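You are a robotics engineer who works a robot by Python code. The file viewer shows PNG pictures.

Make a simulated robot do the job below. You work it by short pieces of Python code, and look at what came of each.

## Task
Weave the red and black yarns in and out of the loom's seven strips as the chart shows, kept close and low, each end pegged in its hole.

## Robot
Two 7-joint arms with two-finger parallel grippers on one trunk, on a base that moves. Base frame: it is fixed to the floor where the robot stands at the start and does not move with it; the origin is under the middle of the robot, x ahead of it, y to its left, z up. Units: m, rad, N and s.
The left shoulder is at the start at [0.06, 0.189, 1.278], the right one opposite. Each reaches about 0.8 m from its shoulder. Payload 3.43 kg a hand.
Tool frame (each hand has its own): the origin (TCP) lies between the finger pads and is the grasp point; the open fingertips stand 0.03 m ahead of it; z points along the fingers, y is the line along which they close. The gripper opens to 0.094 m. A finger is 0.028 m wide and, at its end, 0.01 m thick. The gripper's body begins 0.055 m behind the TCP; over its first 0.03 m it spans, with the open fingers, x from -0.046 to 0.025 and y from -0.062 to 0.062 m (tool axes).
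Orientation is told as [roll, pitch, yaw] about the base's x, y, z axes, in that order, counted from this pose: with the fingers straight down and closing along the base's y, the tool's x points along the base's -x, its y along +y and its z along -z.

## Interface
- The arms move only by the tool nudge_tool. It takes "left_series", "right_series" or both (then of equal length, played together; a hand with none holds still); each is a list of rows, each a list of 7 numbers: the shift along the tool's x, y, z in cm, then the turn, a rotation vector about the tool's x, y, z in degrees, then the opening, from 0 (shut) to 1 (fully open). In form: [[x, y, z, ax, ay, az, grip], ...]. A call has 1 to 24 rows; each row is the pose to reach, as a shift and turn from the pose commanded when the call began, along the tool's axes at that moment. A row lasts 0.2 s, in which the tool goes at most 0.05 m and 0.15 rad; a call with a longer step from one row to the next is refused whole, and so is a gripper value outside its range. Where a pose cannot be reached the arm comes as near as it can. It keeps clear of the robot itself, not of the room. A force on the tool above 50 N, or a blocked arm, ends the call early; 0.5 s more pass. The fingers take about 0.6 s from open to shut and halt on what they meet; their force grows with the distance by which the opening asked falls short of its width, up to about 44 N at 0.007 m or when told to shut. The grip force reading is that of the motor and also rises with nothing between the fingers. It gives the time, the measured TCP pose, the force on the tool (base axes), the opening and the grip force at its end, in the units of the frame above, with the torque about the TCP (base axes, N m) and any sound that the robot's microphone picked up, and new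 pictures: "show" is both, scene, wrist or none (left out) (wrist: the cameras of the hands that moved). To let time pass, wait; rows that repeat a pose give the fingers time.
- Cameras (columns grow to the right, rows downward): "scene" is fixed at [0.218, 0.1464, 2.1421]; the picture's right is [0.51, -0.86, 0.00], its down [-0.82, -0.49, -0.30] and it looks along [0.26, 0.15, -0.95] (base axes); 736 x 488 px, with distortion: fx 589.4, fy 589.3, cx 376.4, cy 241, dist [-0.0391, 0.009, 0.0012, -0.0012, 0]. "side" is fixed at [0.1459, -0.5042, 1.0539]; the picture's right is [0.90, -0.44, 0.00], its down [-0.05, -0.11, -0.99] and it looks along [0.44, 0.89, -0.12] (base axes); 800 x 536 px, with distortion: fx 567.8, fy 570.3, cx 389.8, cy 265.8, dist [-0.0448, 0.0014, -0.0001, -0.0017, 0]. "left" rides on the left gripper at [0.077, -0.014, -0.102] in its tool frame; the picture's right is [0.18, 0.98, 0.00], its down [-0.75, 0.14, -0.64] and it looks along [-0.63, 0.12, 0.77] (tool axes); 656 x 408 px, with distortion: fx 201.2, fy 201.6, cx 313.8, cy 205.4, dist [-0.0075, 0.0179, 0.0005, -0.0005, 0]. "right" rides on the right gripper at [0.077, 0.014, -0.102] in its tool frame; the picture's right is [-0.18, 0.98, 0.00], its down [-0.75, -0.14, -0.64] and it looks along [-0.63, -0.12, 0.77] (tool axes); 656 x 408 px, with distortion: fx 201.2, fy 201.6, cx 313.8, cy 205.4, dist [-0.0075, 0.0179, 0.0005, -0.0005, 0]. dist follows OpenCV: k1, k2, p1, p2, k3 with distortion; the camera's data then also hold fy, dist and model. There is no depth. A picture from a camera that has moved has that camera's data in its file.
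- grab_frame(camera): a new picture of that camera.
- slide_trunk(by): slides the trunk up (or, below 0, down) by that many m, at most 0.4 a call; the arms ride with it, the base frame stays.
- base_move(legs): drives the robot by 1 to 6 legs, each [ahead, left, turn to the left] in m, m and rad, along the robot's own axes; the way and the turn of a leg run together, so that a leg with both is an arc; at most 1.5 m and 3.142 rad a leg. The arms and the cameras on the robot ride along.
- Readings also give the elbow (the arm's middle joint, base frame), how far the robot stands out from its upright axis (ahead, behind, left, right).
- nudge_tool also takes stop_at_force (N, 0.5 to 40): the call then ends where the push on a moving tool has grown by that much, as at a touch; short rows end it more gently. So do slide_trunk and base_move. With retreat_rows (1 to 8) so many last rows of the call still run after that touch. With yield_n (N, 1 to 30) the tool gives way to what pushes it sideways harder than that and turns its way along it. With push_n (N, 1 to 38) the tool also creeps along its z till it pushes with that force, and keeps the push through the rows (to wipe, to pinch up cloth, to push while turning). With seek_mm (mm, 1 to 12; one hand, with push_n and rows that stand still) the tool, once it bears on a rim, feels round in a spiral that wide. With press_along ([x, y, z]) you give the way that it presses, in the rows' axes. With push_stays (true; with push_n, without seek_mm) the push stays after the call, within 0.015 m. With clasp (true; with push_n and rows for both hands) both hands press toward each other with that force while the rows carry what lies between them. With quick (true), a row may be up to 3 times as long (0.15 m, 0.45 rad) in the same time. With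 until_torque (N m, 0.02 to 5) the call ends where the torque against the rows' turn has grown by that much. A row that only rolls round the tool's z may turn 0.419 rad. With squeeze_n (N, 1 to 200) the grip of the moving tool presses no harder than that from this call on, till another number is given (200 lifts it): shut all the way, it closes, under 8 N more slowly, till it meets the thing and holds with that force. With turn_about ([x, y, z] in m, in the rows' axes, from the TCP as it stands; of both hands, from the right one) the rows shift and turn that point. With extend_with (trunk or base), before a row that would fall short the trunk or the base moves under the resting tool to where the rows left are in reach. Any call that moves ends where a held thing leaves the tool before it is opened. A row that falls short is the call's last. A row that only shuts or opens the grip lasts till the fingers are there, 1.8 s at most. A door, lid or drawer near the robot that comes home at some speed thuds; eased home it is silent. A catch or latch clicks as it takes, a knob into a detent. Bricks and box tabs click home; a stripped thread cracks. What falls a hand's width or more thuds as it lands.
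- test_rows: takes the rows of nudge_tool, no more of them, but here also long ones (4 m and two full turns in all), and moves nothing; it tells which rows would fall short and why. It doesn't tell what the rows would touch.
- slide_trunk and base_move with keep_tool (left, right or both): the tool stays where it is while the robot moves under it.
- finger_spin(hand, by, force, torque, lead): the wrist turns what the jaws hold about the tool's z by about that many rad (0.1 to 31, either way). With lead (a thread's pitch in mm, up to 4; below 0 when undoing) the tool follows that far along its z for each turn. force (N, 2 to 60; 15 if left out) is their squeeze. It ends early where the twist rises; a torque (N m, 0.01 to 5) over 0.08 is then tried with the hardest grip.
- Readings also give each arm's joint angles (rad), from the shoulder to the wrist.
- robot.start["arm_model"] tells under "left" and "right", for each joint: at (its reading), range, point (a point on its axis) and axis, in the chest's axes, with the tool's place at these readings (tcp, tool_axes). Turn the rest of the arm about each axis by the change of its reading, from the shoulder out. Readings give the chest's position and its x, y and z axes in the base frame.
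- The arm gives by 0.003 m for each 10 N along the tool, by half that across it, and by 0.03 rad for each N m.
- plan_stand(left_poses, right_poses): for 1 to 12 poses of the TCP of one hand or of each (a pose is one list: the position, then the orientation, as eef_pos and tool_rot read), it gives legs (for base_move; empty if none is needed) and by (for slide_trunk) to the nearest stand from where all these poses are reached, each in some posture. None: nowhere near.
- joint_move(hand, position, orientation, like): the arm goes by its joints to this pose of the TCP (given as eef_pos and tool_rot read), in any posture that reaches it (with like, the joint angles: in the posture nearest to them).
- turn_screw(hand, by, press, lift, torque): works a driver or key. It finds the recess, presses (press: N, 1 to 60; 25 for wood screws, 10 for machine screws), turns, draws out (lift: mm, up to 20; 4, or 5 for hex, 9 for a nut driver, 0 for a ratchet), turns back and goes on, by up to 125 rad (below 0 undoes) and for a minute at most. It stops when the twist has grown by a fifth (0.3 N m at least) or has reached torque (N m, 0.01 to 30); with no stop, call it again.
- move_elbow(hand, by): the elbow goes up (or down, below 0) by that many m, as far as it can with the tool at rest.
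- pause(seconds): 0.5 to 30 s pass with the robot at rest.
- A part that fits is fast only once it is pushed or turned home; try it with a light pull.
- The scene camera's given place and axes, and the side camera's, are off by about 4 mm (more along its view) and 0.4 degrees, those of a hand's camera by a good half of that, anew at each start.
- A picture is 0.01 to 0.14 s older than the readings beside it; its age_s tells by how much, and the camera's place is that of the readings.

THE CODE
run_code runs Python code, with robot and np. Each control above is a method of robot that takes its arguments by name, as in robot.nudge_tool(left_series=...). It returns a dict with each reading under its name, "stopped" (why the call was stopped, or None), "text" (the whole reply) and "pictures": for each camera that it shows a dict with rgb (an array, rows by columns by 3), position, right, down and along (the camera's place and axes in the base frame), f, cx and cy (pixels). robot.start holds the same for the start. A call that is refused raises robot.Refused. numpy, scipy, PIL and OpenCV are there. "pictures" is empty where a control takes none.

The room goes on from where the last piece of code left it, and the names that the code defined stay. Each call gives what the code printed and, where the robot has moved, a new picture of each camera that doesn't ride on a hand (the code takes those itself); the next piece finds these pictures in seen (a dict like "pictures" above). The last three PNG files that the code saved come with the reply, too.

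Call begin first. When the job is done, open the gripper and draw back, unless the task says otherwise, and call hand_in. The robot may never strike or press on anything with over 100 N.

Request:
begin()

```text
The code runs in /workdir/runs/start0.
time: 0.0
left_eef_pos: [0.3098, 0.4784, 1.1804]
left_tool_rot: [-0.001, 0.002, 0.001]
left_force: [0.5, 0.8, 0.3]
left_ft_torque: [0.01, -0.01, 0.01]
left_grip_width: 0.094
left_gripper_force: 0.1
left_joint angles: [0.857, 0.389, 0.084, 1.876, 0.0, 0.794, -0.855]
left_elbow: [0.1658, 0.3123, 1.5505]
right_eef_pos: [0.3479, 0.0451, 1.1903]
right_tool_rot: [-0.001, 0.002, 0.0]
right_force: [0.2, 0.3, -0.4]
right_ft_torque: [0.02, -0.02, -0.01]
right_grip_width: 0.0941
right_gripper_force: 0.0
right_joint angles: [-0.684, 0.276, 0.206, 1.84, 0.0, 0.819, 0.682]
right_elbow: [0.1735, -0.0966, 1.557]
trunk travel left (down, up): [-0.85, 0.14]
robot x, y, heading: [0.001, -0.0019, 0.004]
stands out: [0.402, 0.23, 0.54, 0.279]
chest position: [0.0014, 0.0014, 1.2771]
chest axes: [[1.0, 0.0, -0.001], [0.0, 1.0, -0.0014], [0.001, 0.0014, 1.0]]
at 0 s; pictures: scene, side
```

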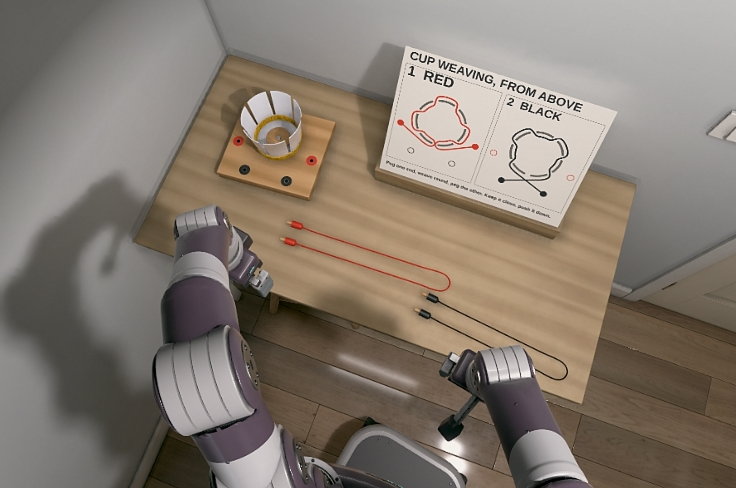

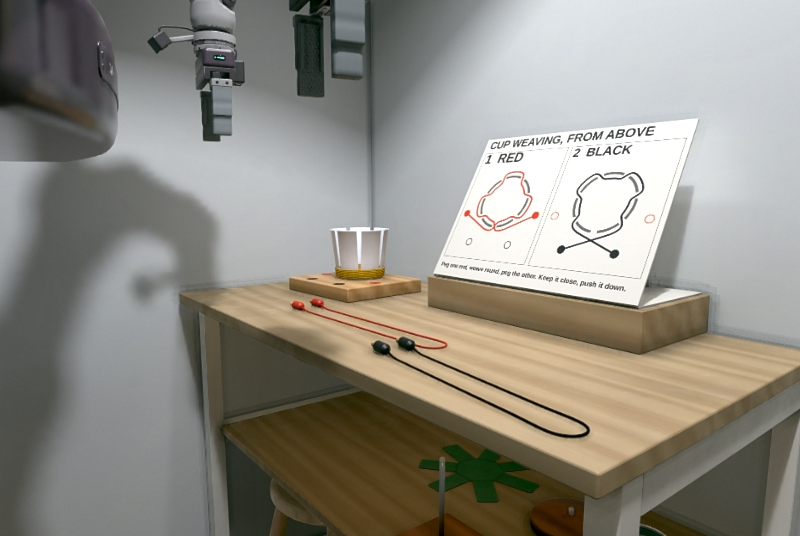

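```python
import cv2, numpy as np, time
from PIL import Image
print(robot.start.keys())
print(robot.start['pictures'].keys())
for c in ['scene','side','left','right']:
    r=robot.grab_frame(camera=c)
    print(c, r.keys())
    p=r['pictures'][c]
    print({k:v for k,v in p.items() if k!='rgb'})
    Image.fromarray(p['rgb']).save(f'{c}.png')
    globals()['P_'+c]=p
def crop(p,x0,y0,x1,y1,s,name):
    im=p['rgb'] if isinstance(p,dict) else p
    c=im[y0:y1,x0:x1]
    c=cv2.resize(c,None,fx=s,fy=s,interpolation=cv2.INTER_CUBIC)
    Image.fromarray(c).save(name)
crop(P_scene,370,35,630,240,5,'a.png')
crop(P_scene,205,75,345,210,7,'b.png')
crop(P_side,420,110,710,320,4,'c.png')
print(robot.start['arm_model'])
```

```text
dict_keys(['stopped', 'text', 'time', 'left_eef_pos', 'left_tool_rot', 'left_force', 'left_ft_torque', 'left_grip_width', 'left_gripper_force', 'left_joint angles', 'left_elbow', 'right_eef_pos', 'right_tool_rot', 'right_force', 'right_ft_torque', 'right_grip_width', 'right_gripper_force', 'right_joint angles', 'right_elbow', 'trunk travel left (down, up)', 'robot x, y, heading', 'stands out', 'chest position', 'chest axes', 'pictures', 'arm_model'])
dict_keys(['scene', 'right', 'left', 'side'])
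scene dict_keys(['stopped', 'text', 'taken', 'pictures'])
{'position': array([0.218 , 0.1464, 2.1421]), 'right': array([ 0.5095, -0.8604,  0.    ]), 'down': array([-0.8215, -0.4864, -0.2976]), 'along': array([ 0.2561,  0.1516, -0.9547]), 'f': 589.4, 'cx': 376.4, 'cy': 241.0, 'fy': 589.3, 'dist': array([-0.0391,  0.009 ,  0.0012, -0.0012,  0.    ]), 'model': 'radial', 'age_s': 0.091}
side dict_keys(['stopped', 'text', 'taken', 'pictures'])
{'position': array([ 0.1459, -0.5042,  1.0539]), 'right': array([ 0.8962, -0.4437,  0.    ]), 'down': array([-0.054 , -0.109 , -0.9926]), 'along': array([ 0.4405,  0.8895, -0.1217]), 'f': 567.8, 'cx': 389.8, 'cy': 265.8, 'fy': 570.3, 'dist': array([-0.0448,  0.0014, -0.0001, -0.0017,  0.    ]), 'model': 'radial', 'age_s': 0.082}
left dict_keys(['stopped', 'text', 'taken', 'pictures'])
{'position': array([0.234 , 0.4635, 1.2821]), 'right': array([-1.859e-01,  9.826e-01,  4.000e-04]), 'down': array([0.7546, 0.1425, 0.6405]), 'along': array([ 0.6293,  0.1194, -0.7679]), 'f': 201.2, 'cx': 313.8, 'cy': 205.4, 'fy': 201.6, 'dist': array([-0.0075,  0.0179,  0.0005, -0.0005,  0.    ]), 'model': 'radial', 'age_s': 0.025}
right dict_keys(['stopped', 'text', 'taken', 'pictures'])
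{'position': array([0.2702, 0.0608, 1.2921]), 'right': array([ 0.1839,  0.9829, -0.0022]), 'down': array([ 0.7534, -0.1396,  0.6426]), 'along': array([ 0.6313, -0.1198, -0.7662]), 'f': 201.2, 'cx': 313.8, 'cy': 205.4, 'fy': 201.6, 'dist': array([-0.0075,  0.0179,  0.0005, -0.0005,  0.    ]), 'model': 'radial', 'age_s': 0.05}
{'left': {'at': [0.85608, 0.38851, 0.08308, 1.87553, -0.00052, 0.7943, -0.85573], 'range': [[-2.25147, 2.25147], [-0.31416, 2.70526], [-0.45379, 1.65806], [0.03491, 2.56563], [-2.86234, 2.86234], [-2.00713, 0.95993], [-3.00197, 3.00197]], 'point': [[0.0588, 0.1871, -0.0993], [0.0587, 0.187, 0.0007], [0.098, 0.2322, 0.1478], [0.1654, 0.3098, 0.2736], [0.2218, 0.3749, 0.2379], [0.308, 0.4742, 0.1092], [0.308, 0.4743, 0.0392]], 'axis': [[-0.001, -0.0014, 1.0], [-0.7553, 0.6554, 0.0002], [-0.7553, 0.6554, 0.0002], [-0.7553, 0.6554, 0.0002], [-0.4683, -0.5399, 0.6994], [-0.7551, 0.6557, 0.0005], [-0.0008, -0.0018, 1.0]], 'slides': [False, False, False, False, False, False, False], 'tcp': [0.3081, 0.4746, -0.0958], 'tool_axes': [[-1.0, 0.0001, -0.0008], [0.0, 1.0, 0.0018], [0.0008, 0.0018, -1.0]]}, 'right': {'at': [-0.6833, 0.27629, 0.20647, 1.8394, 0.00035, 0.81908, 0.68295], 'range': [[-2.25147, 2.25147], [-0.31416, 2.70526], [-0.45379, 1.65806], [0.03491, 2.56563], [-2.86234, 2.86234], [-2.00713, 0.95993], [-3.00197, 3.00197]], 'point': [[0.0588, -0.1905, -0.0998], [0.0587, -0.1907, 0.0002], [0.0922, -0.1635, 0.153], [0.173, -0.0978, 0.2777], [0.2405, -0.0429, 0.2441], [0.3448, 0.0422, 0.1187], [0.3449, 0.0423, 0.0487]], 'axis': [[0.001, 0.0014, -1.0], [-0.6314, 0.7755, 0.0005], [-0.6314, 0.7755, 0.0005], [-0.6314, 0.7755, 0.0005], [0.5673, 0.4623, -0.6815], [-0.6311, 0.7757, 0.0008], [0.001, 0.0018, -1.0]], 'slides': [False, False, False, False, False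, False, False], 'tcp': [0.345, 0.0425, -0.0863], 'tool_axes': [[-1.0, -0.0001, -0.001], [-0.0001, 1.0, 0.0018], [0.001, 0.0018, -1.0]]}}
at 0 s; pictures: a.png, b.png, c.png
```

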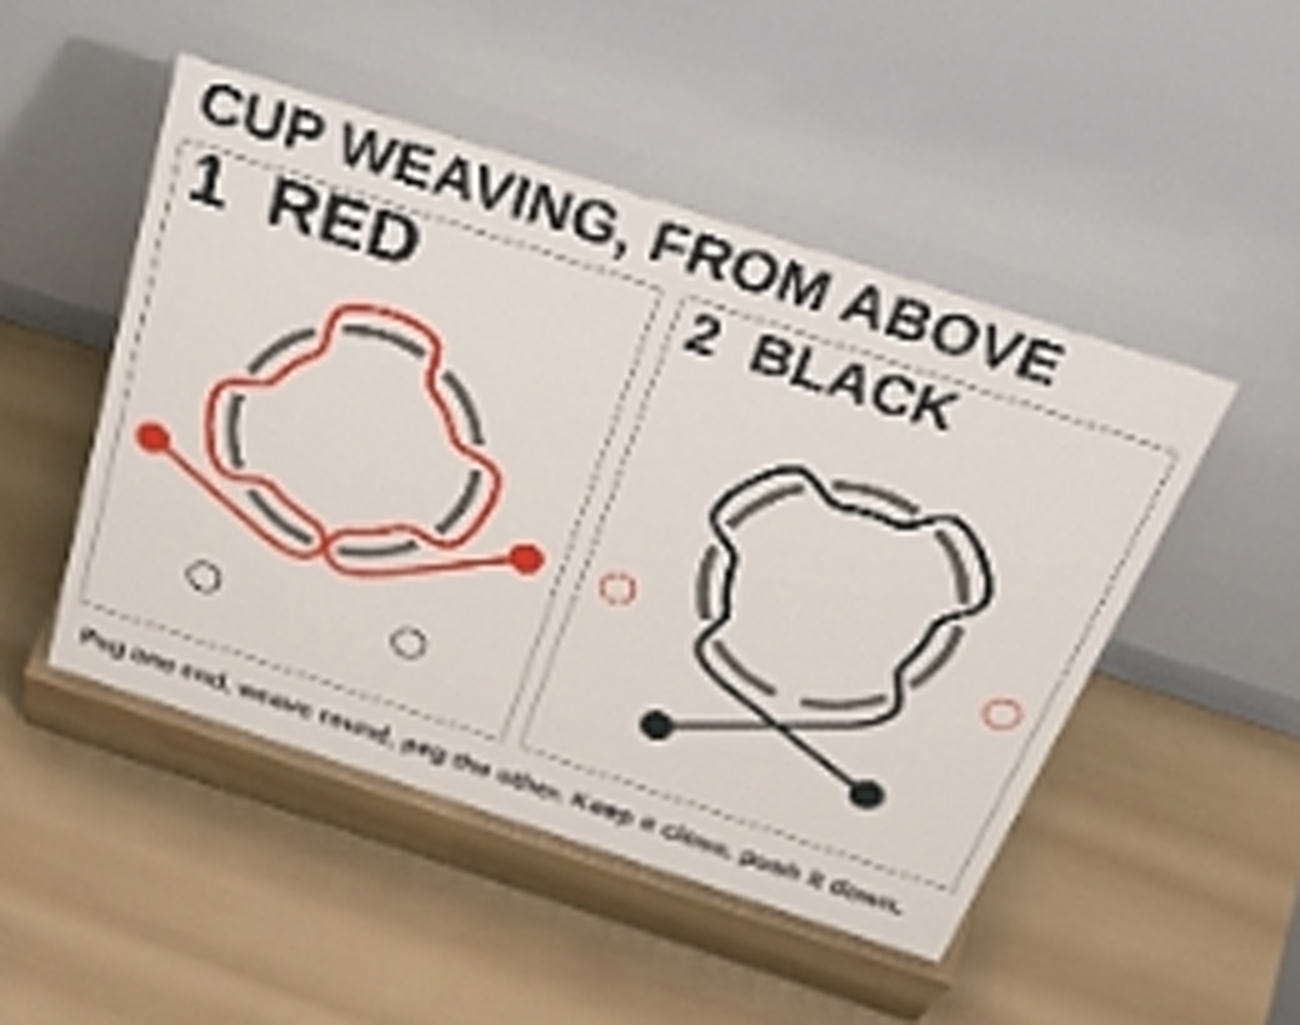

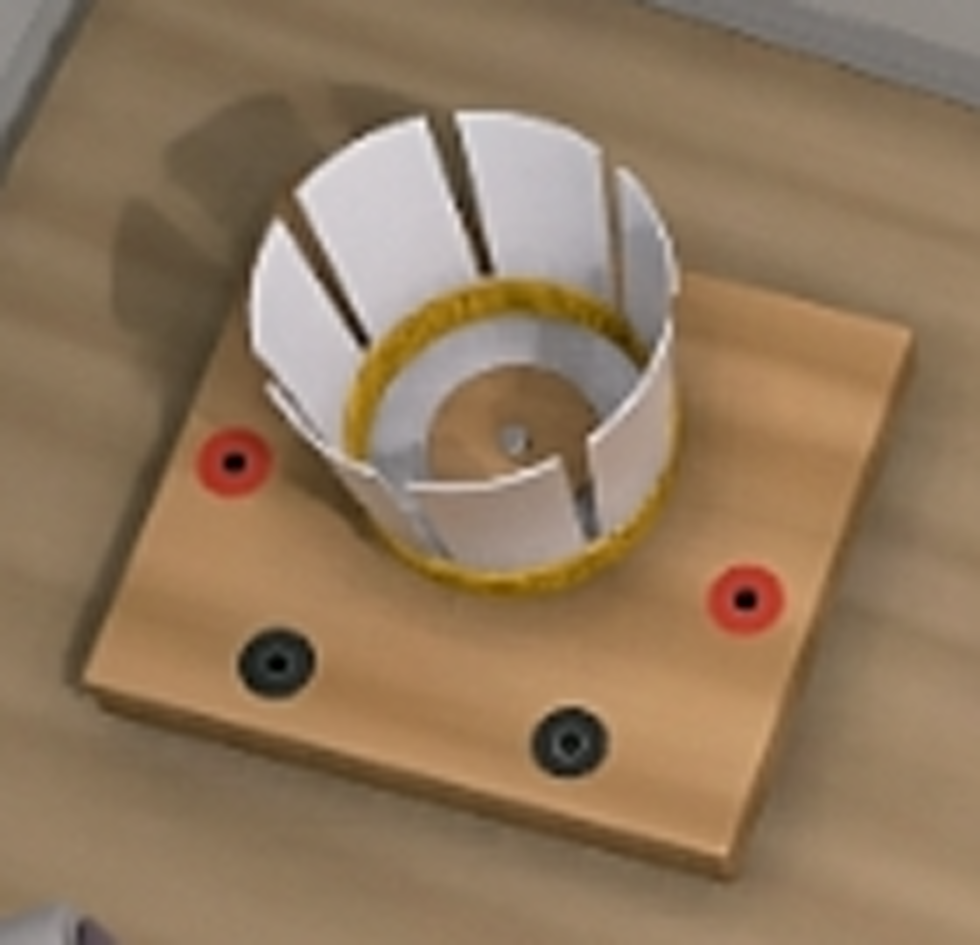

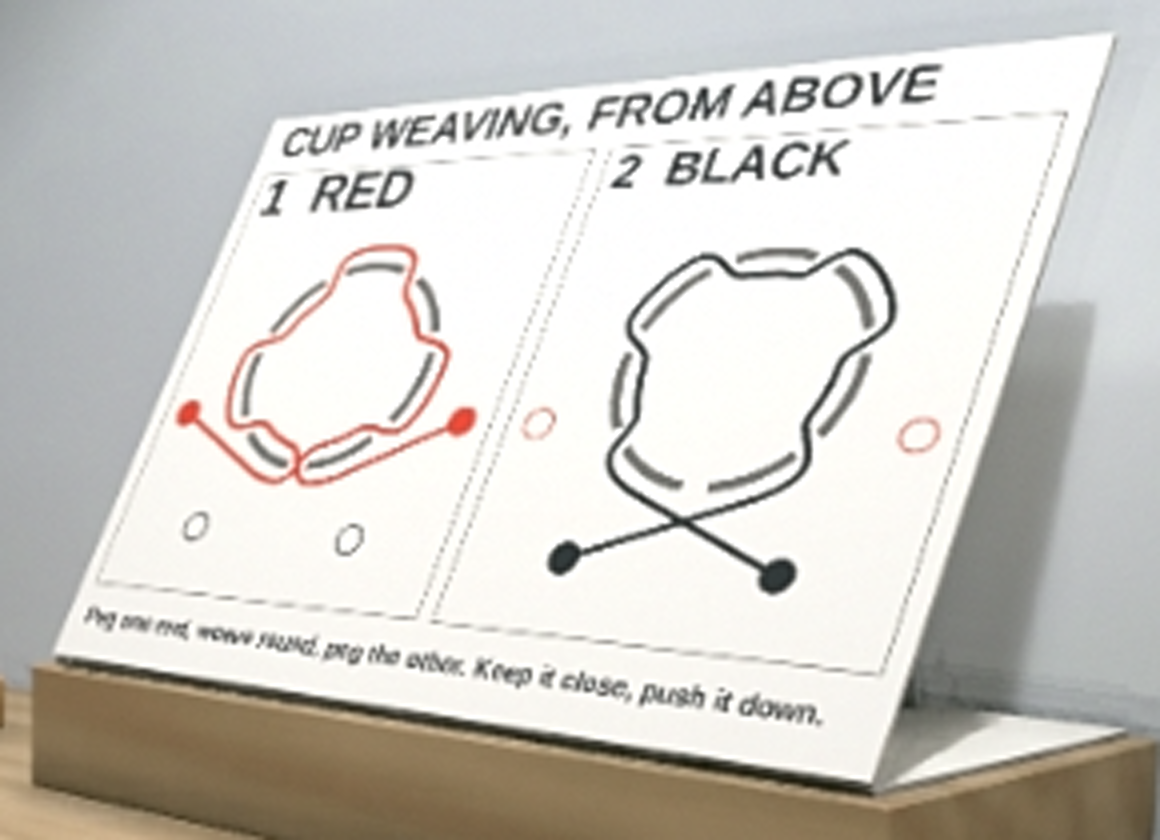

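View /workdir/runs/start0/left.png

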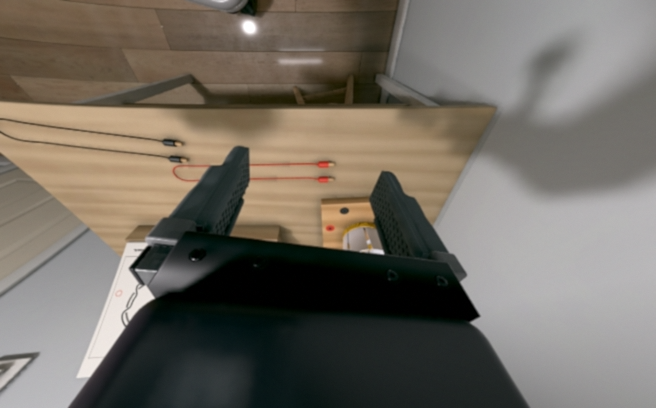

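View /workdir/runs/start0/right.png

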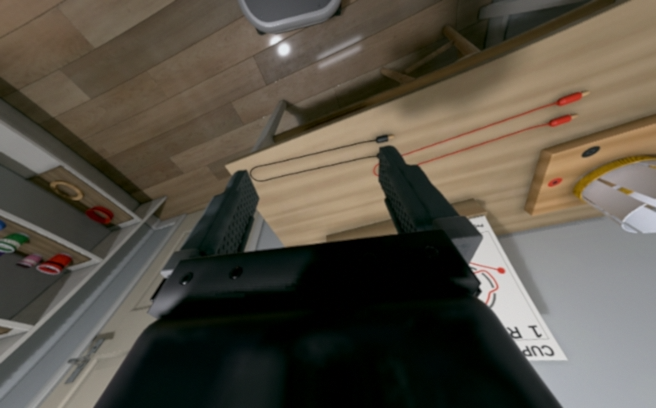

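```python
crop(P_side,275,215,435,325,7,'a.png')
crop(P_side,360,325,440,365,12,'b.png')
crop(P_scene,265,205,465,335,6,'c.png')
```

```text
at 0 s; pictures: a.png, b.png, c.png
```

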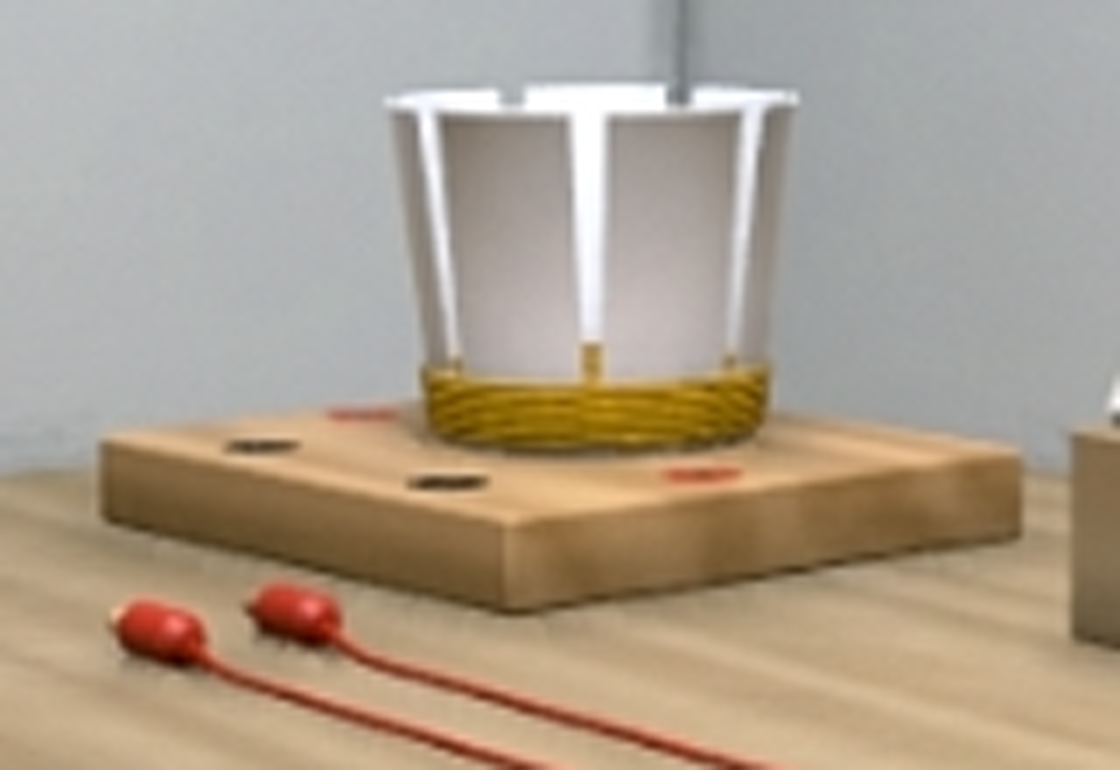

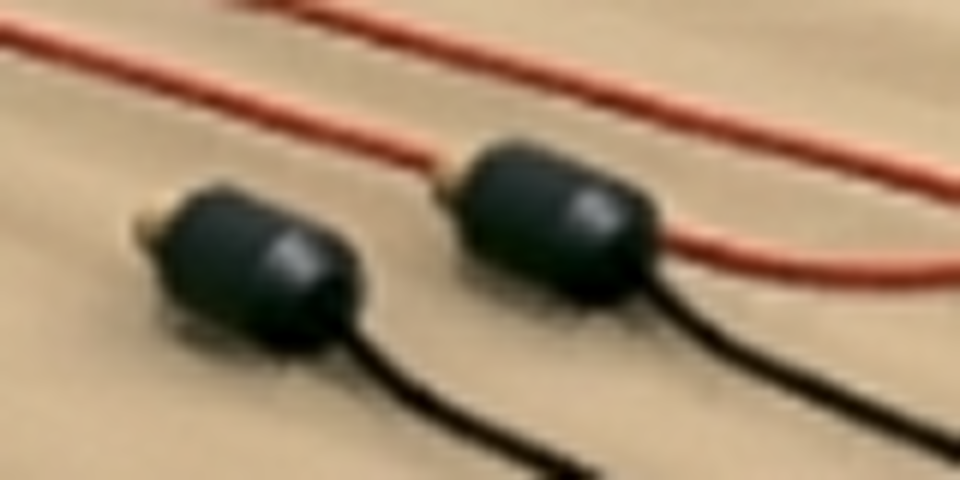

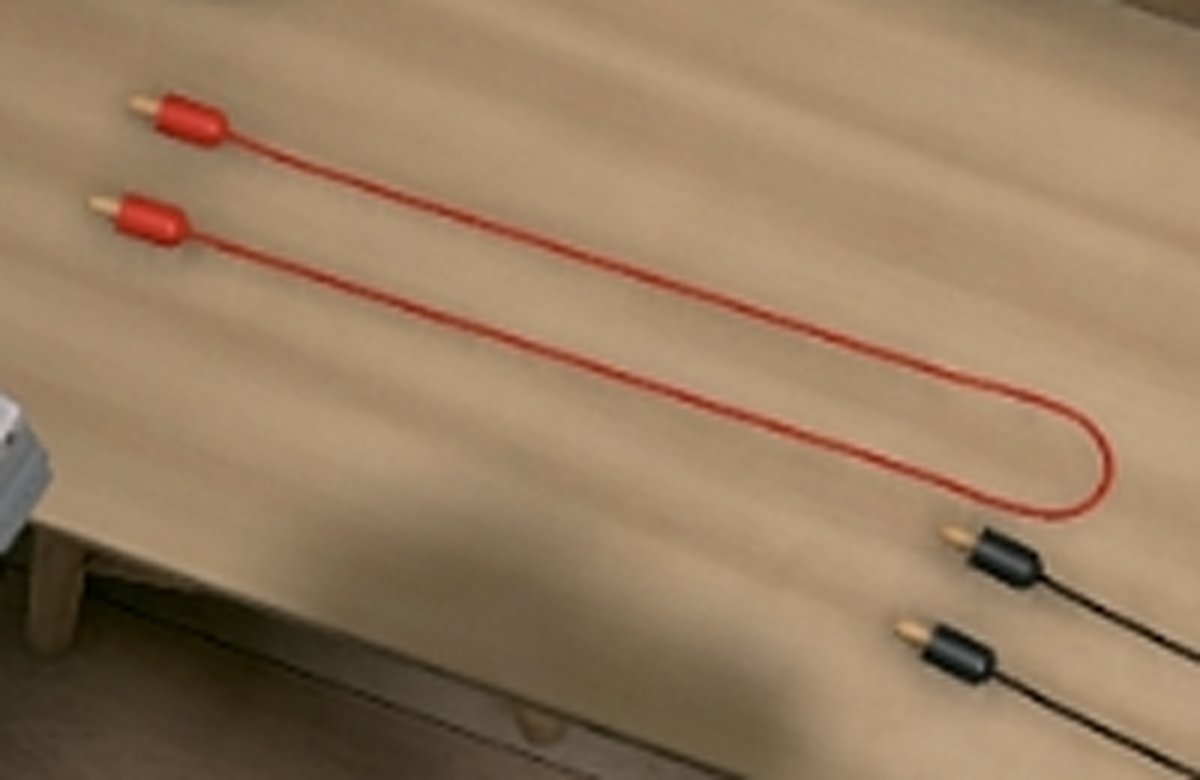

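```python
from scipy.spatial.transform import Rotation as Rot
from scipy.optimize import least_squares
np.set_printoptions(precision=4,suppress=True,linewidth=160)
def Kof(p): return np.array([[p['f'],0,p['cx']],[0,p['fy'],p['cy']],[0,0,1.]])
def Rof(p):
    M=np.array([p['right'],p['down'],p['along']],float)
    U,S,Vt=np.linalg.svd(M); return U@Vt
def ray(p,u,v):
    x=cv2.undistortPoints(np.array([[[u,v]]],float),Kof(p),np.array(p['dist'],float))[0,0]
    d=Rof(p).T@np.array([x[0],x[1],1.]); return np.array(p['position'],float),d/np.linalg.norm(d)
def proj(p,X):
    X=np.atleast_2d(np.array(X,float))
    Xc=(X-np.array(p['position']))@Rof(p).T
    uv,_=cv2.projectPoints(Xc,np.zeros(3),np.zeros(3),Kof(p),np.array(p['dist'],float))
    return uv[:,0,:]
def onz(p,u,v,z):
    o,d=ray(p,u,v); return o+d*(z-o[2])/d[2]
def tri(obs):
    A=np.zeros((3,3));b=np.zeros(3);rs=[]
    for p,u,v in obs:
        o,d=ray(p,u,v);M=np.eye(3)-np.outer(d,d);A+=M;b+=M@o;rs.append((o,M))
    X=np.linalg.solve(A,b)
    return X,[round(float(np.linalg.norm(M@(X-o))),4) for o,M in rs]
def c2p(x,y,x0,y0,s): return (x0+(x+0.5)/s-0.5,y0+(y+0.5)/s-0.5)
sb=lambda x,y:(P_scene,*c2p(x,y,205,75,7))
sa=lambda x,y:(P_side,*c2p(x,y,275,215,7))
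sc=lambda x,y:(P_scene,*c2p(x,y,265,205,6))
sd=lambda x,y:(P_side,*c2p(x,y,360,325,12))
for n,o in dict(redL=[sb(234,462),sa(362,414)],redR=[sb(746,599),sa(702,474)],blkL=[sb(277,662),sa(262,446)],blkR=[sb(569,741),sa(447,482)],
  cFL=[sb(82,684),sa(102,442)],cFR=[sb(728,852),sa(508,522)],cBR=[sb(914,331),sa(1022,452)],cFRlow=[sb(733,880),sa(508,610)],
  rpeg1=[sc(190,120),sa(295,613)],rpeg2=[sc(152,220),sa(160,632)],bpeg1=[sc(1005,558),sd(555,222)],bpeg2=[sc(957,654),sd(258,268)],
  tabFR=[(P_scene,583,403),(P_side,600,474)],tabFL=[(P_scene,134,241),(P_side,180,293)]).items():
    print(n,*tri(o))
```

```text
redL [0.6057 0.7619 0.8711] [0.0014, 0.0014]
redR [0.6507 0.5831 0.872 ] [0.0018, 0.0018]
blkL [0.5516 0.7068 0.8708] [0.0014, 0.0014]
blkR [0.5768 0.6062 0.8714] [0.002, 0.002]
cFL [0.5134 0.7602 0.8675] [0.0004, 0.0004]
cFR [0.5703 0.5398 0.8696] [0.0025, 0.0025]
cBR [0.7659 0.5886 0.8707] [0.0021, 0.0021]
cFRlow [0.57   0.5407 0.844 ] [0.0022, 0.0022]
rpeg1 [0.5025 0.5322 0.85  ] [0.0018, 0.0018]
rpeg2 [0.461  0.5228 0.8498] [0.002, 0.002]
bpeg1 [0.5115 0.1783 0.8512] [0.0025, 0.0025]
bpeg2 [0.4715 0.1758 0.8511] [0.002, 0.002]
tabFR [ 0.4766 -0.2108  0.8432] [0.0037, 0.0037]
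tabFL [0.2806 0.84   0.837 ] [0.0002, 0.0002]
at 0 s; pictures: none, as the robot has not moved
```

```python
zt=0.843
for n,uv in dict(FL=(134,241),FR=(583,403),BL=(230,55),BR=(636,183)).items(): print(n,onz(P_scene,*uv,zt))
print('chart TL',*tri([(P_scene,405.5,45.5),(P_side,489,139)]))
print('chart TR',*tri([(P_scene,617.5,111.5),(P_side,698,118)]))
print('chart BL',*tri([(P_scene,379.5,167.5),(P_side,433,274)]))
print('chart BR',*tri([(P_scene,557.5,227),(P_side,638,305.5)]))
# floor/wall line
for uv in [(130,488),(165,418),(612,293),(636,299)]: print('floor',onz(P_scene,*uv,0))
# rim
pts=[(275,220),(297,193),(426,117),(456,114),(600,150),(618,168),(680,290),(590,440),(560,456),(408,487),(372,470),(268,385),(253,350)]
for z in [0.955,0.96,0.965,0.97]:
    Q=np.array([onz(*sb(*q),z) for q in pts])
    f=least_squares(lambda c:np.hypot(Q[:,0]-c[0],Q[:,1]-c[1])-c[2],[0.66,0.68,0.06])
    print(z,f.x, np.round(np.degrees(np.arctan2(Q[:,1]-f.x[1],Q[:,0]-f.x[0]))))
print('screw',onz(*sb(515,440),0.877))
o,d=ray(*sa(592,100)); t=(0.68-o[1])/d[1]; print(o+t*d)
o,d=ray(*sa(592,370)); t=(0.68-o[1])/d[1]; print(o+t*d)
red=[(228,130),(300,163),(600,258),(950,375),(1040,398),(1090,425),(1110,465),(1095,500),(1055,517),(1000,508),(940,483),(600,368),(190,232)]
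Q=np.array([onz(*sc(*q),zt+0.002) for q in red]); print('red',np.linalg.norm(np.diff(Q,axis=0),axis=1).sum())
for q in [(128,100),(160,108),(228,130),(88,202),(120,212),(190,232),(940,532),(975,545),(1040,574),(895,627),(928,642),(993,670)]: print(onz(*sc(*q),0.851))
crop(P_scene,410,280,590,400,6,'a.png')
```

```text
FL [0.2802 0.8368 0.843 ]
FR [ 0.4796 -0.2134  0.843 ]
BL [0.8069 0.9335 0.843 ]
BR [ 1.0107 -0.1101  0.843 ]
chart TL [0.8481 0.4555 1.1693] [0.0017, 0.0017]
chart TR [0.9257 0.0439 1.1701] [0.0031, 0.0031]
chart BL [0.7025 0.4274 0.906 ] [0.0024, 0.0024]
chart BR [0.7796 0.0148 0.9093] [0.0023, 0.0023]
floor [-0.39    0.7589  0.    ]
floor [-0.1427  0.7926  0.    ]
floor [ 1.0662 -0.3735  0.    ]
floor [ 1.0913 -0.4609  0.    ]
0.955 [0.6679 0.6912 0.0684] [  96.   86.   44.   36.   -7.  -15.  -58. -109. -118. -160. -171.  148.  137.]
0.96 [0.666  0.6889 0.0681] [  96.   86.   44.   36.   -7.  -15.  -58. -109. -118. -160. -171.  148.  137.]
0.965 [0.6641 0.6866 0.0678] [  96.   86.   44.   36.   -7.  -15.  -58. -109. -118. -160. -171.  148.  137.]
0.97 [0.6622 0.6843 0.0675] [  96.   86.   44.   36.   -7.  -15.  -58. -109. -118. -160. -171.  148.  137.]
screw [0.6607 0.6807 0.877 ]
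[0.6548 0.68   0.9801]
[0.6541 0.68   0.8924]
red 0.7465081770059114
[0.4987 0.5565 0.851 ]
[0.5023 0.5441 0.851 ]
[0.5081 0.5166 0.851 ]
[0.4563 0.547  0.851 ]
[0.4592 0.5342 0.851 ]
[0.4661 0.5068 0.851 ]
[0.5102 0.2029 0.851 ]
[0.5125 0.1893 0.851 ]
[0.5152 0.1632 0.851 ]
[0.4705 0.1997 0.851 ]
[0.4719 0.1864 0.851 ]
[0.475  0.1607 0.851 ]
at 0 s; pictures: a.png
```

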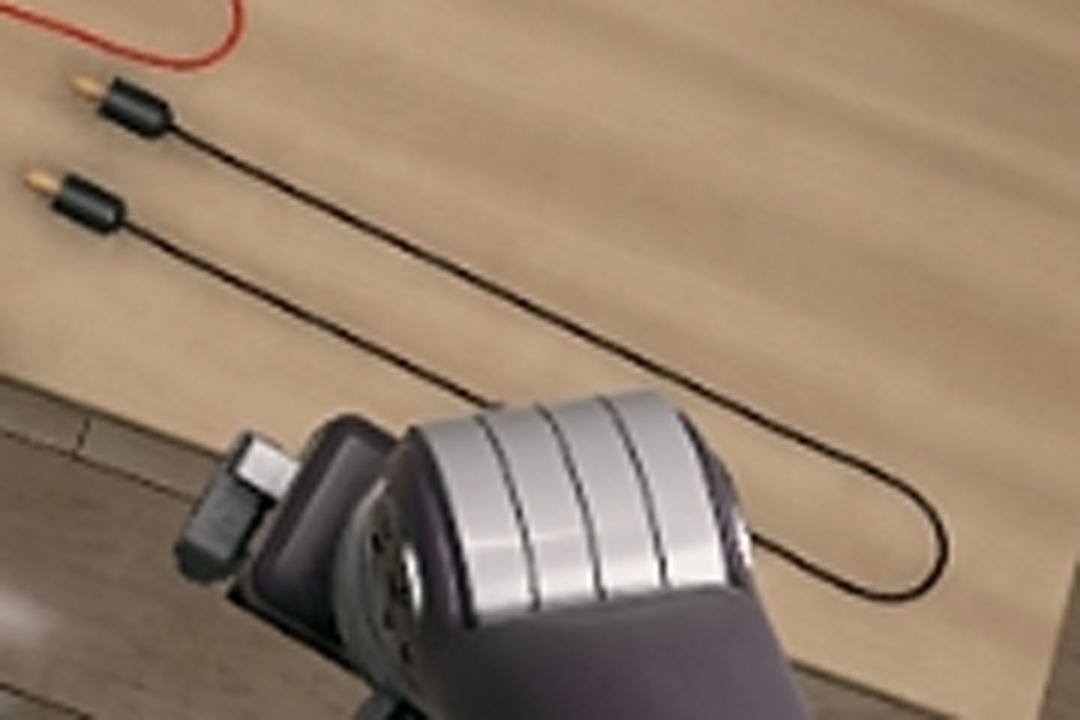

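```python
crop(P_scene,230,270,520,488,4,'a.png')
crop(P_side,160,340,800,536,2,'b.png')
im=np.vstack([cv2.resize(P_left['rgb'][0:130,150:560],None,fx=3,fy=3,interpolation=cv2.INTER_CUBIC),cv2.resize(P_right['rgb'][0:180,200:610],None,fx=3,fy=3,interpolation=cv2.INTER_CUBIC)])
Image.fromarray((255*(im/255.)**0.6).astype(np.uint8)).save('c.png')
blk=[(172,126),(520,300),(860,462),(915,490),(945,545),(925,588),(885,600),(840,587),(480,403),(122,222)]
Q=np.array([onz(P_scene,*c2p(*q,410,280,6),zt+0.002) for q in blk]); print('black',np.linalg.norm(np.diff(Q,axis=0),axis=1).sum())
```

```text
black 0.658148188626102
at 0 s; pictures: a.png, b.png, c.png
```

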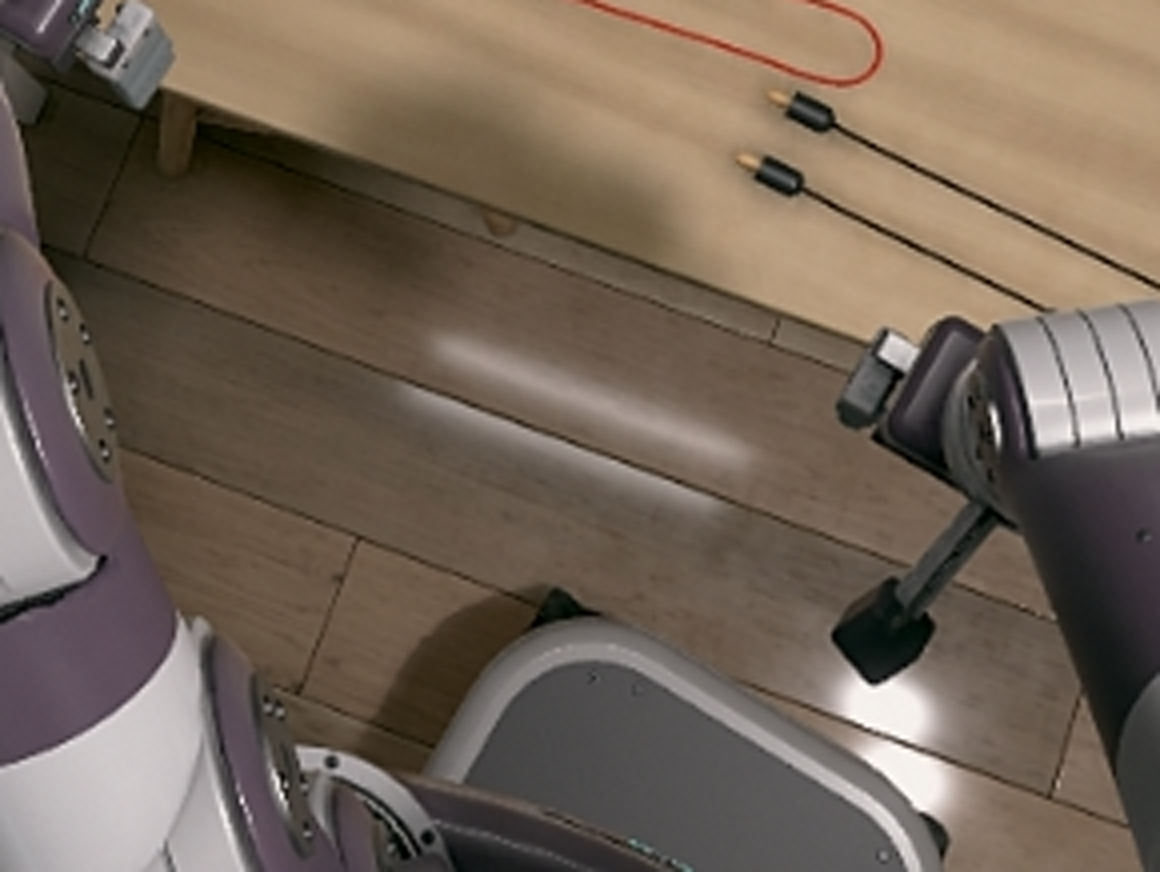

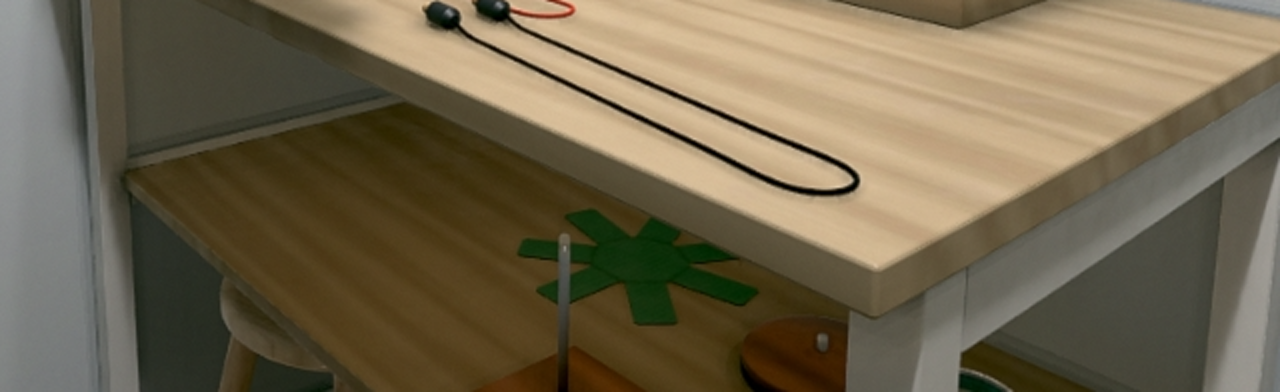

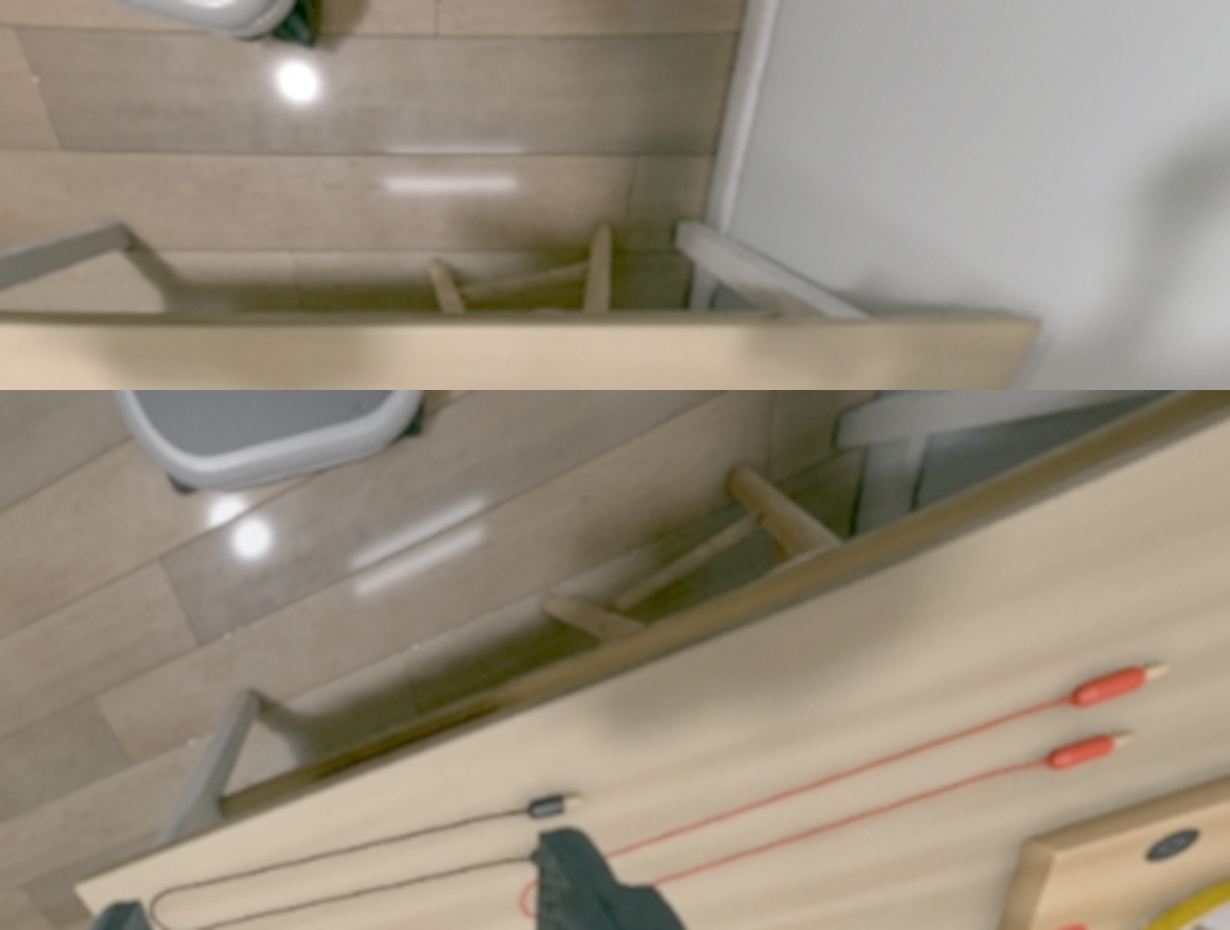

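```python
s4=lambda x,y:(P_scene,*c2p(x,y,230,270,4))
print('wheelL',onz(*s4(555,590),0.0),'wheelR',onz(*s4(946,828),0.0))
print('stool',onz(*s4(172,170),0),onz(*s4(500,230),0))
print('base',tri([s4(592,620),(P_right,*c2p(385,440-390,200,0,3))]),tri([s4(905,815),(P_right,*c2p(205,485-390,200,0,3))]))
print('leg',onz(P_left,*c2p(685,225,150,0,3),0),onz(P_left,*c2p(125,225,150,0,3),0),'wall',onz(P_left,*c2p(745,10,150,0,3),0),onz(P_left,*c2p(712,200,150,0,3),0))
AM=robot.start['arm_model']
R0=np.diag([-1.,1,-1])
def rpy2R(r): return Rot.from_euler('xyz',r).as_matrix()@R0
def R2rpy(R): return Rot.from_matrix(R@R0.T).as_euler('xyz')
def fk(hand,q):
    m=AM[hand]; R=np.eye(3); t=np.zeros(3); pts=[]
    for i in range(7):
        a=np.array(m['axis'][i]);a/=np.linalg.norm(a);p=np.array(m['point'][i])
        pts.append(R@p+t)
        Ri=Rot.from_rotvec(a*(q[i]-m['at'][i])).as_matrix()
        t=R@(p-Ri@p)+t; R=R@Ri
    return R@np.array(m['tcp'])+t, R@np.array(m['tool_axes']).T, np.array(pts)
print(fk('left',robot.start['left_joint angles']))
pts=np.array(AM['left']['point']); print(np.linalg.norm(np.diff(pts,axis=0),axis=1))
print(robot.start['text'])
```

```text
wheelL [0.2243 0.1824 0.    ] wheelR [ 0.2257 -0.2046  0.    ]
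stool [0.3631 0.6751 0.    ] [0.4695 0.3874 0.    ]
base (array([ 0.2165,  0.1398, -0.0292]), [0.0033, 0.0033]) (array([ 0.2144, -0.1687, -0.0351]), [0.0064, 0.0064])
leg [0.3211 0.8327 0.    ] [ 0.5103 -0.152   0.    ] wall [0.0555 0.8149 0.    ] [0.2779 0.8648 0.    ]
(array([ 0.3076,  0.4745, -0.0964]), array([[-1.    , -0.002 ,  0.    ],
       [-0.0019,  1.    ,  0.0004],
       [-0.    ,  0.0004, -1.    ]]), array([[ 0.0588,  0.1871, -0.0993],
       [ 0.0587,  0.187 ,  0.0007],
       [ 0.098 ,  0.2323,  0.1478],
       [ 0.1654,  0.3101,  0.2734],
       [ 0.2217,  0.3752,  0.2376],
       [ 0.3077,  0.4744,  0.1086],
       [ 0.3076,  0.4744,  0.0386]]))
[0.1    0.1588 0.1625 0.0932 0.184  0.07  ]
time: 0.0
left_eef_pos: [0.3098, 0.4784, 1.1804]
left_tool_rot: [-0.001, 0.002, 0.001]
left_force: [0.5, 0.8, 0.3]
left_ft_torque: [0.01, -0.01, 0.01]
left_grip_width: 0.094
left_gripper_force: 0.1
left_joint angles: [0.857, 0.389, 0.084, 1.876, 0.0, 0.794, -0.855]
left_elbow: [0.1658, 0.3123, 1.5505]
right_eef_pos: [0.3479, 0.0451, 1.1903]
right_tool_rot: [-0.001, 0.002, 0.0]
right_force: [0.2, 0.3, -0.4]
right_ft_torque: [0.02, -0.02, -0.01]
right_grip_width: 0.0941
right_gripper_force: 0.0
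right_joint angles: [-0.684, 0.276, 0.206, 1.84, 0.0, 0.819, 0.682]
right_elbow: [0.1735, -0.0966, 1.557]
trunk travel left (down, up): [-0.85, 0.14]
robot x, y, heading: [0.001, -0.0019, 0.004]
stands out: [0.402, 0.23, 0.54, 0.279]
chest position: [0.0014, 0.0014, 1.2771]
chest axes: [[1.0, 0.0, -0.001], [0.0, 1.0, -0.0014], [0.001, 0.0014, 1.0]]
at 0 s; pictures: none, as the robot has not moved
```

```python
ST={'r':robot.start}
GR={'left':1.0,'right':1.0}
def upd(r):
    if 'left_eef_pos' in r: ST['r']=r
    return r
def pose(h):
    r=ST['r']; return np.array(r[h+'_eef_pos'],float), rpy2R(r[h+'_tool_rot'])
def rowof(p0,Ra,p,R,g):
    return list(Ra.T@(np.array(p)-p0)*100)+list(np.degrees(Rot.from_matrix(Ra.T@R).as_rotvec()))+[float(g)]
def interp(p0,Ra,p1,Rb,step=0.03,rstep=0.1,nmin=1,ease=False):
    rv=Rot.from_matrix(Ra.T@Rb).as_rotvec()
    k=1.57 if ease else 1
    n=max(nmin,int(np.ceil(k*max(np.linalg.norm(p1-p0)/step,np.linalg.norm(rv)/rstep))))
    ts=np.arange(1,n+1)/n
    if ease: ts=0.5-0.5*np.cos(np.pi*ts)
    return [(p0+(p1-p0)*t,Ra@Rot.from_rotvec(rv*t).as_matrix()) for t in ts]
def brief(h):
    r=ST['r']
    print(h,'t',r['time'],'pos',np.array(r[h+'_eef_pos']),'rot',np.array(r[h+'_tool_rot']),'F',r[h+'_force'],'w',r[h+'_grip_width'],'gf',r[h+'_gripper_force'],'q',r[h+'_joint angles'],'stop',r['stopped'])
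def follow(h,path,g=None,**kw):
    if g is not None: GR[h]=g
    i=0
    while i<len(path):
        p0,Ra=pose(h)
        ch=path[i:i+24]
        rows=[rowof(p0,Ra,p,R,GR[h]) for p,R in ch]
        r=upd(robot.nudge_tool(**{h+'_series':rows},**kw))
        if r['stopped']:
            print('STOPPED',r['stopped']); return r
        e=np.linalg.norm(pose(h)[0]-ch[-1][0])
        if e>0.008 and 'push_n' not in kw:
            print('SHORT',e,r['text'][:400]); return r
        i+=24
    return r
def move(h,p=None,R=None,g=None,step=0.03,rstep=0.1,ease=False,**kw):
    p0,Ra=pose(h)
    p=p0 if p is None else np.array(p,float); R=Ra if R is None else R
    return follow(h,interp(p0,Ra,p,R,step,rstep,ease=ease),g,**kw)
def test(h,wps):
    p0,Ra=pose(h)
    rows=[rowof(p0,Ra,p,R,GR[h]) for p,R in wps]
    return robot.test_rows(**{h+'_series':rows})['text']
def grab(c):
    return robot.grab_frame(camera=c)['pictures'][c]
def save(p,name,s=2,gam=1.0):
    im=p['rgb'] if isinstance(p,dict) else p
    im=cv2.resize(im,None,fx=s,fy=s,interpolation=cv2.INTER_CUBIC)
    if gam!=1: im=(255*(im/255.)**gam).astype(np.uint8)
    Image.fromarray(im).save(name)
Ry=lambda a:Rot.from_euler('y',a,degrees=True).as_matrix()
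Rz=lambda a:Rot.from_euler('z',a,degrees=True).as_matrix()
Rx=lambda a:Rot.from_euler('x',a,degrees=True).as_matrix()
print(test('right',[([0.40,-0.19,1.12],Ry(25)@R0)]))
r=move('right',[0.40,-0.19,1.12],Ry(25)@R0); brief('right')
r=move('left',[0.35,0.2,1.19],R0); brief('left')
print(r['text'])
Pb=grab('right'); save(Pb,'a.png',2,0.7)
```

```text
right hand would fall short: row 1 (row 1: joint 6 at its end (1 is at the shoulder); short by 0.07 m and 0.122 rad; the last pose is in reach with the trunk moved by 0.1 m; with extend_with the robot looks for a place from which the rows are in reach)
SHORT 0.06889571829947054 time: 4.0
left_eef_pos: [0.3099, 0.4783, 1.1801]
left_tool_rot: [-0.001, 0.002, 0.001]
left_force: [0.0, 0.4, 0.0]
left_ft_torque: [-0.02, 0.01, 0.0]
left_grip_width: 0.094
left_gripper_force: 0.0
left_joint angles: [0.857, 0.36, 0.152, 1.836, 0.0, 0.796, -0.857]
left_elbow: [0.1694, 0.3103, 1.5493]
right_eef_pos: [0.3838, -0.1257, 1.1387]
right_tool_rot: [-0.002, 0.31, -0.001]
right_force: [0.4, 
right t 4.0 pos [ 0.3838 -0.1257  1.1387] rot [-0.002  0.31  -0.001] F [0.4, -0.2, 0.3] w 0.0941 gf 0.0 q [-0.161, 0.48, 0.159, 1.84, 0.059, 0.969, 0.12] stop None
left t 7.1 pos [0.3497 0.1943 1.1927] rot [-0.001  0.002  0.001] F [0.7, 0.0, 0.2] w 0.094 gf 0.1 q [0.023, 0.052, 0.223, 2.157, 0.002, 0.709, -0.024] stop None
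time: 7.1
left_eef_pos: [0.3497, 0.1943, 1.1927]
left_tool_rot: [-0.001, 0.002, 0.001]
left_force: [0.7, 0.0, 0.2]
left_ft_torque: [-0.01, -0.02, 0.01]
left_grip_width: 0.094
left_gripper_force: 0.1
left_joint angles: [0.023, 0.052, 0.223, 2.157, 0.002, 0.709, -0.024]
left_elbow: [0.1441, 0.19, 1.5835]
right_eef_pos: [0.3823, -0.1266, 1.1395]
right_tool_rot: [0.0, 0.31, -0.001]
right_force: [-0.7, 0.7, -0.5]
right_ft_torque: [0.01, 0.0, -0.03]
right_grip_width: 0.0941
right_gripper_force: 0.1
right_joint angles: [-0.162, 0.482, 0.159, 1.84, 0.059, 0.969, 0.122]
right_elbow: [0.2519, -0.1566, 1.5245]
left joints allow a turn about the tool's z of: [2.967, -2.967]
trunk travel left (down, up): [-0.852, 0.138]
robot x, y, heading: [0.001, -0.0019, 0.004]
stands out: [0.495, 0.23, 0.258, 0.264]
chest position: [0.0007, -0.0009, 1.2795]
chest axes: [[1.0, 0.0, -0.0014], [0.0, 1.0, -0.0002], [0.0014, 0.0002, 1.0]]
at 7 s; pictures: scene, side, a.png
```

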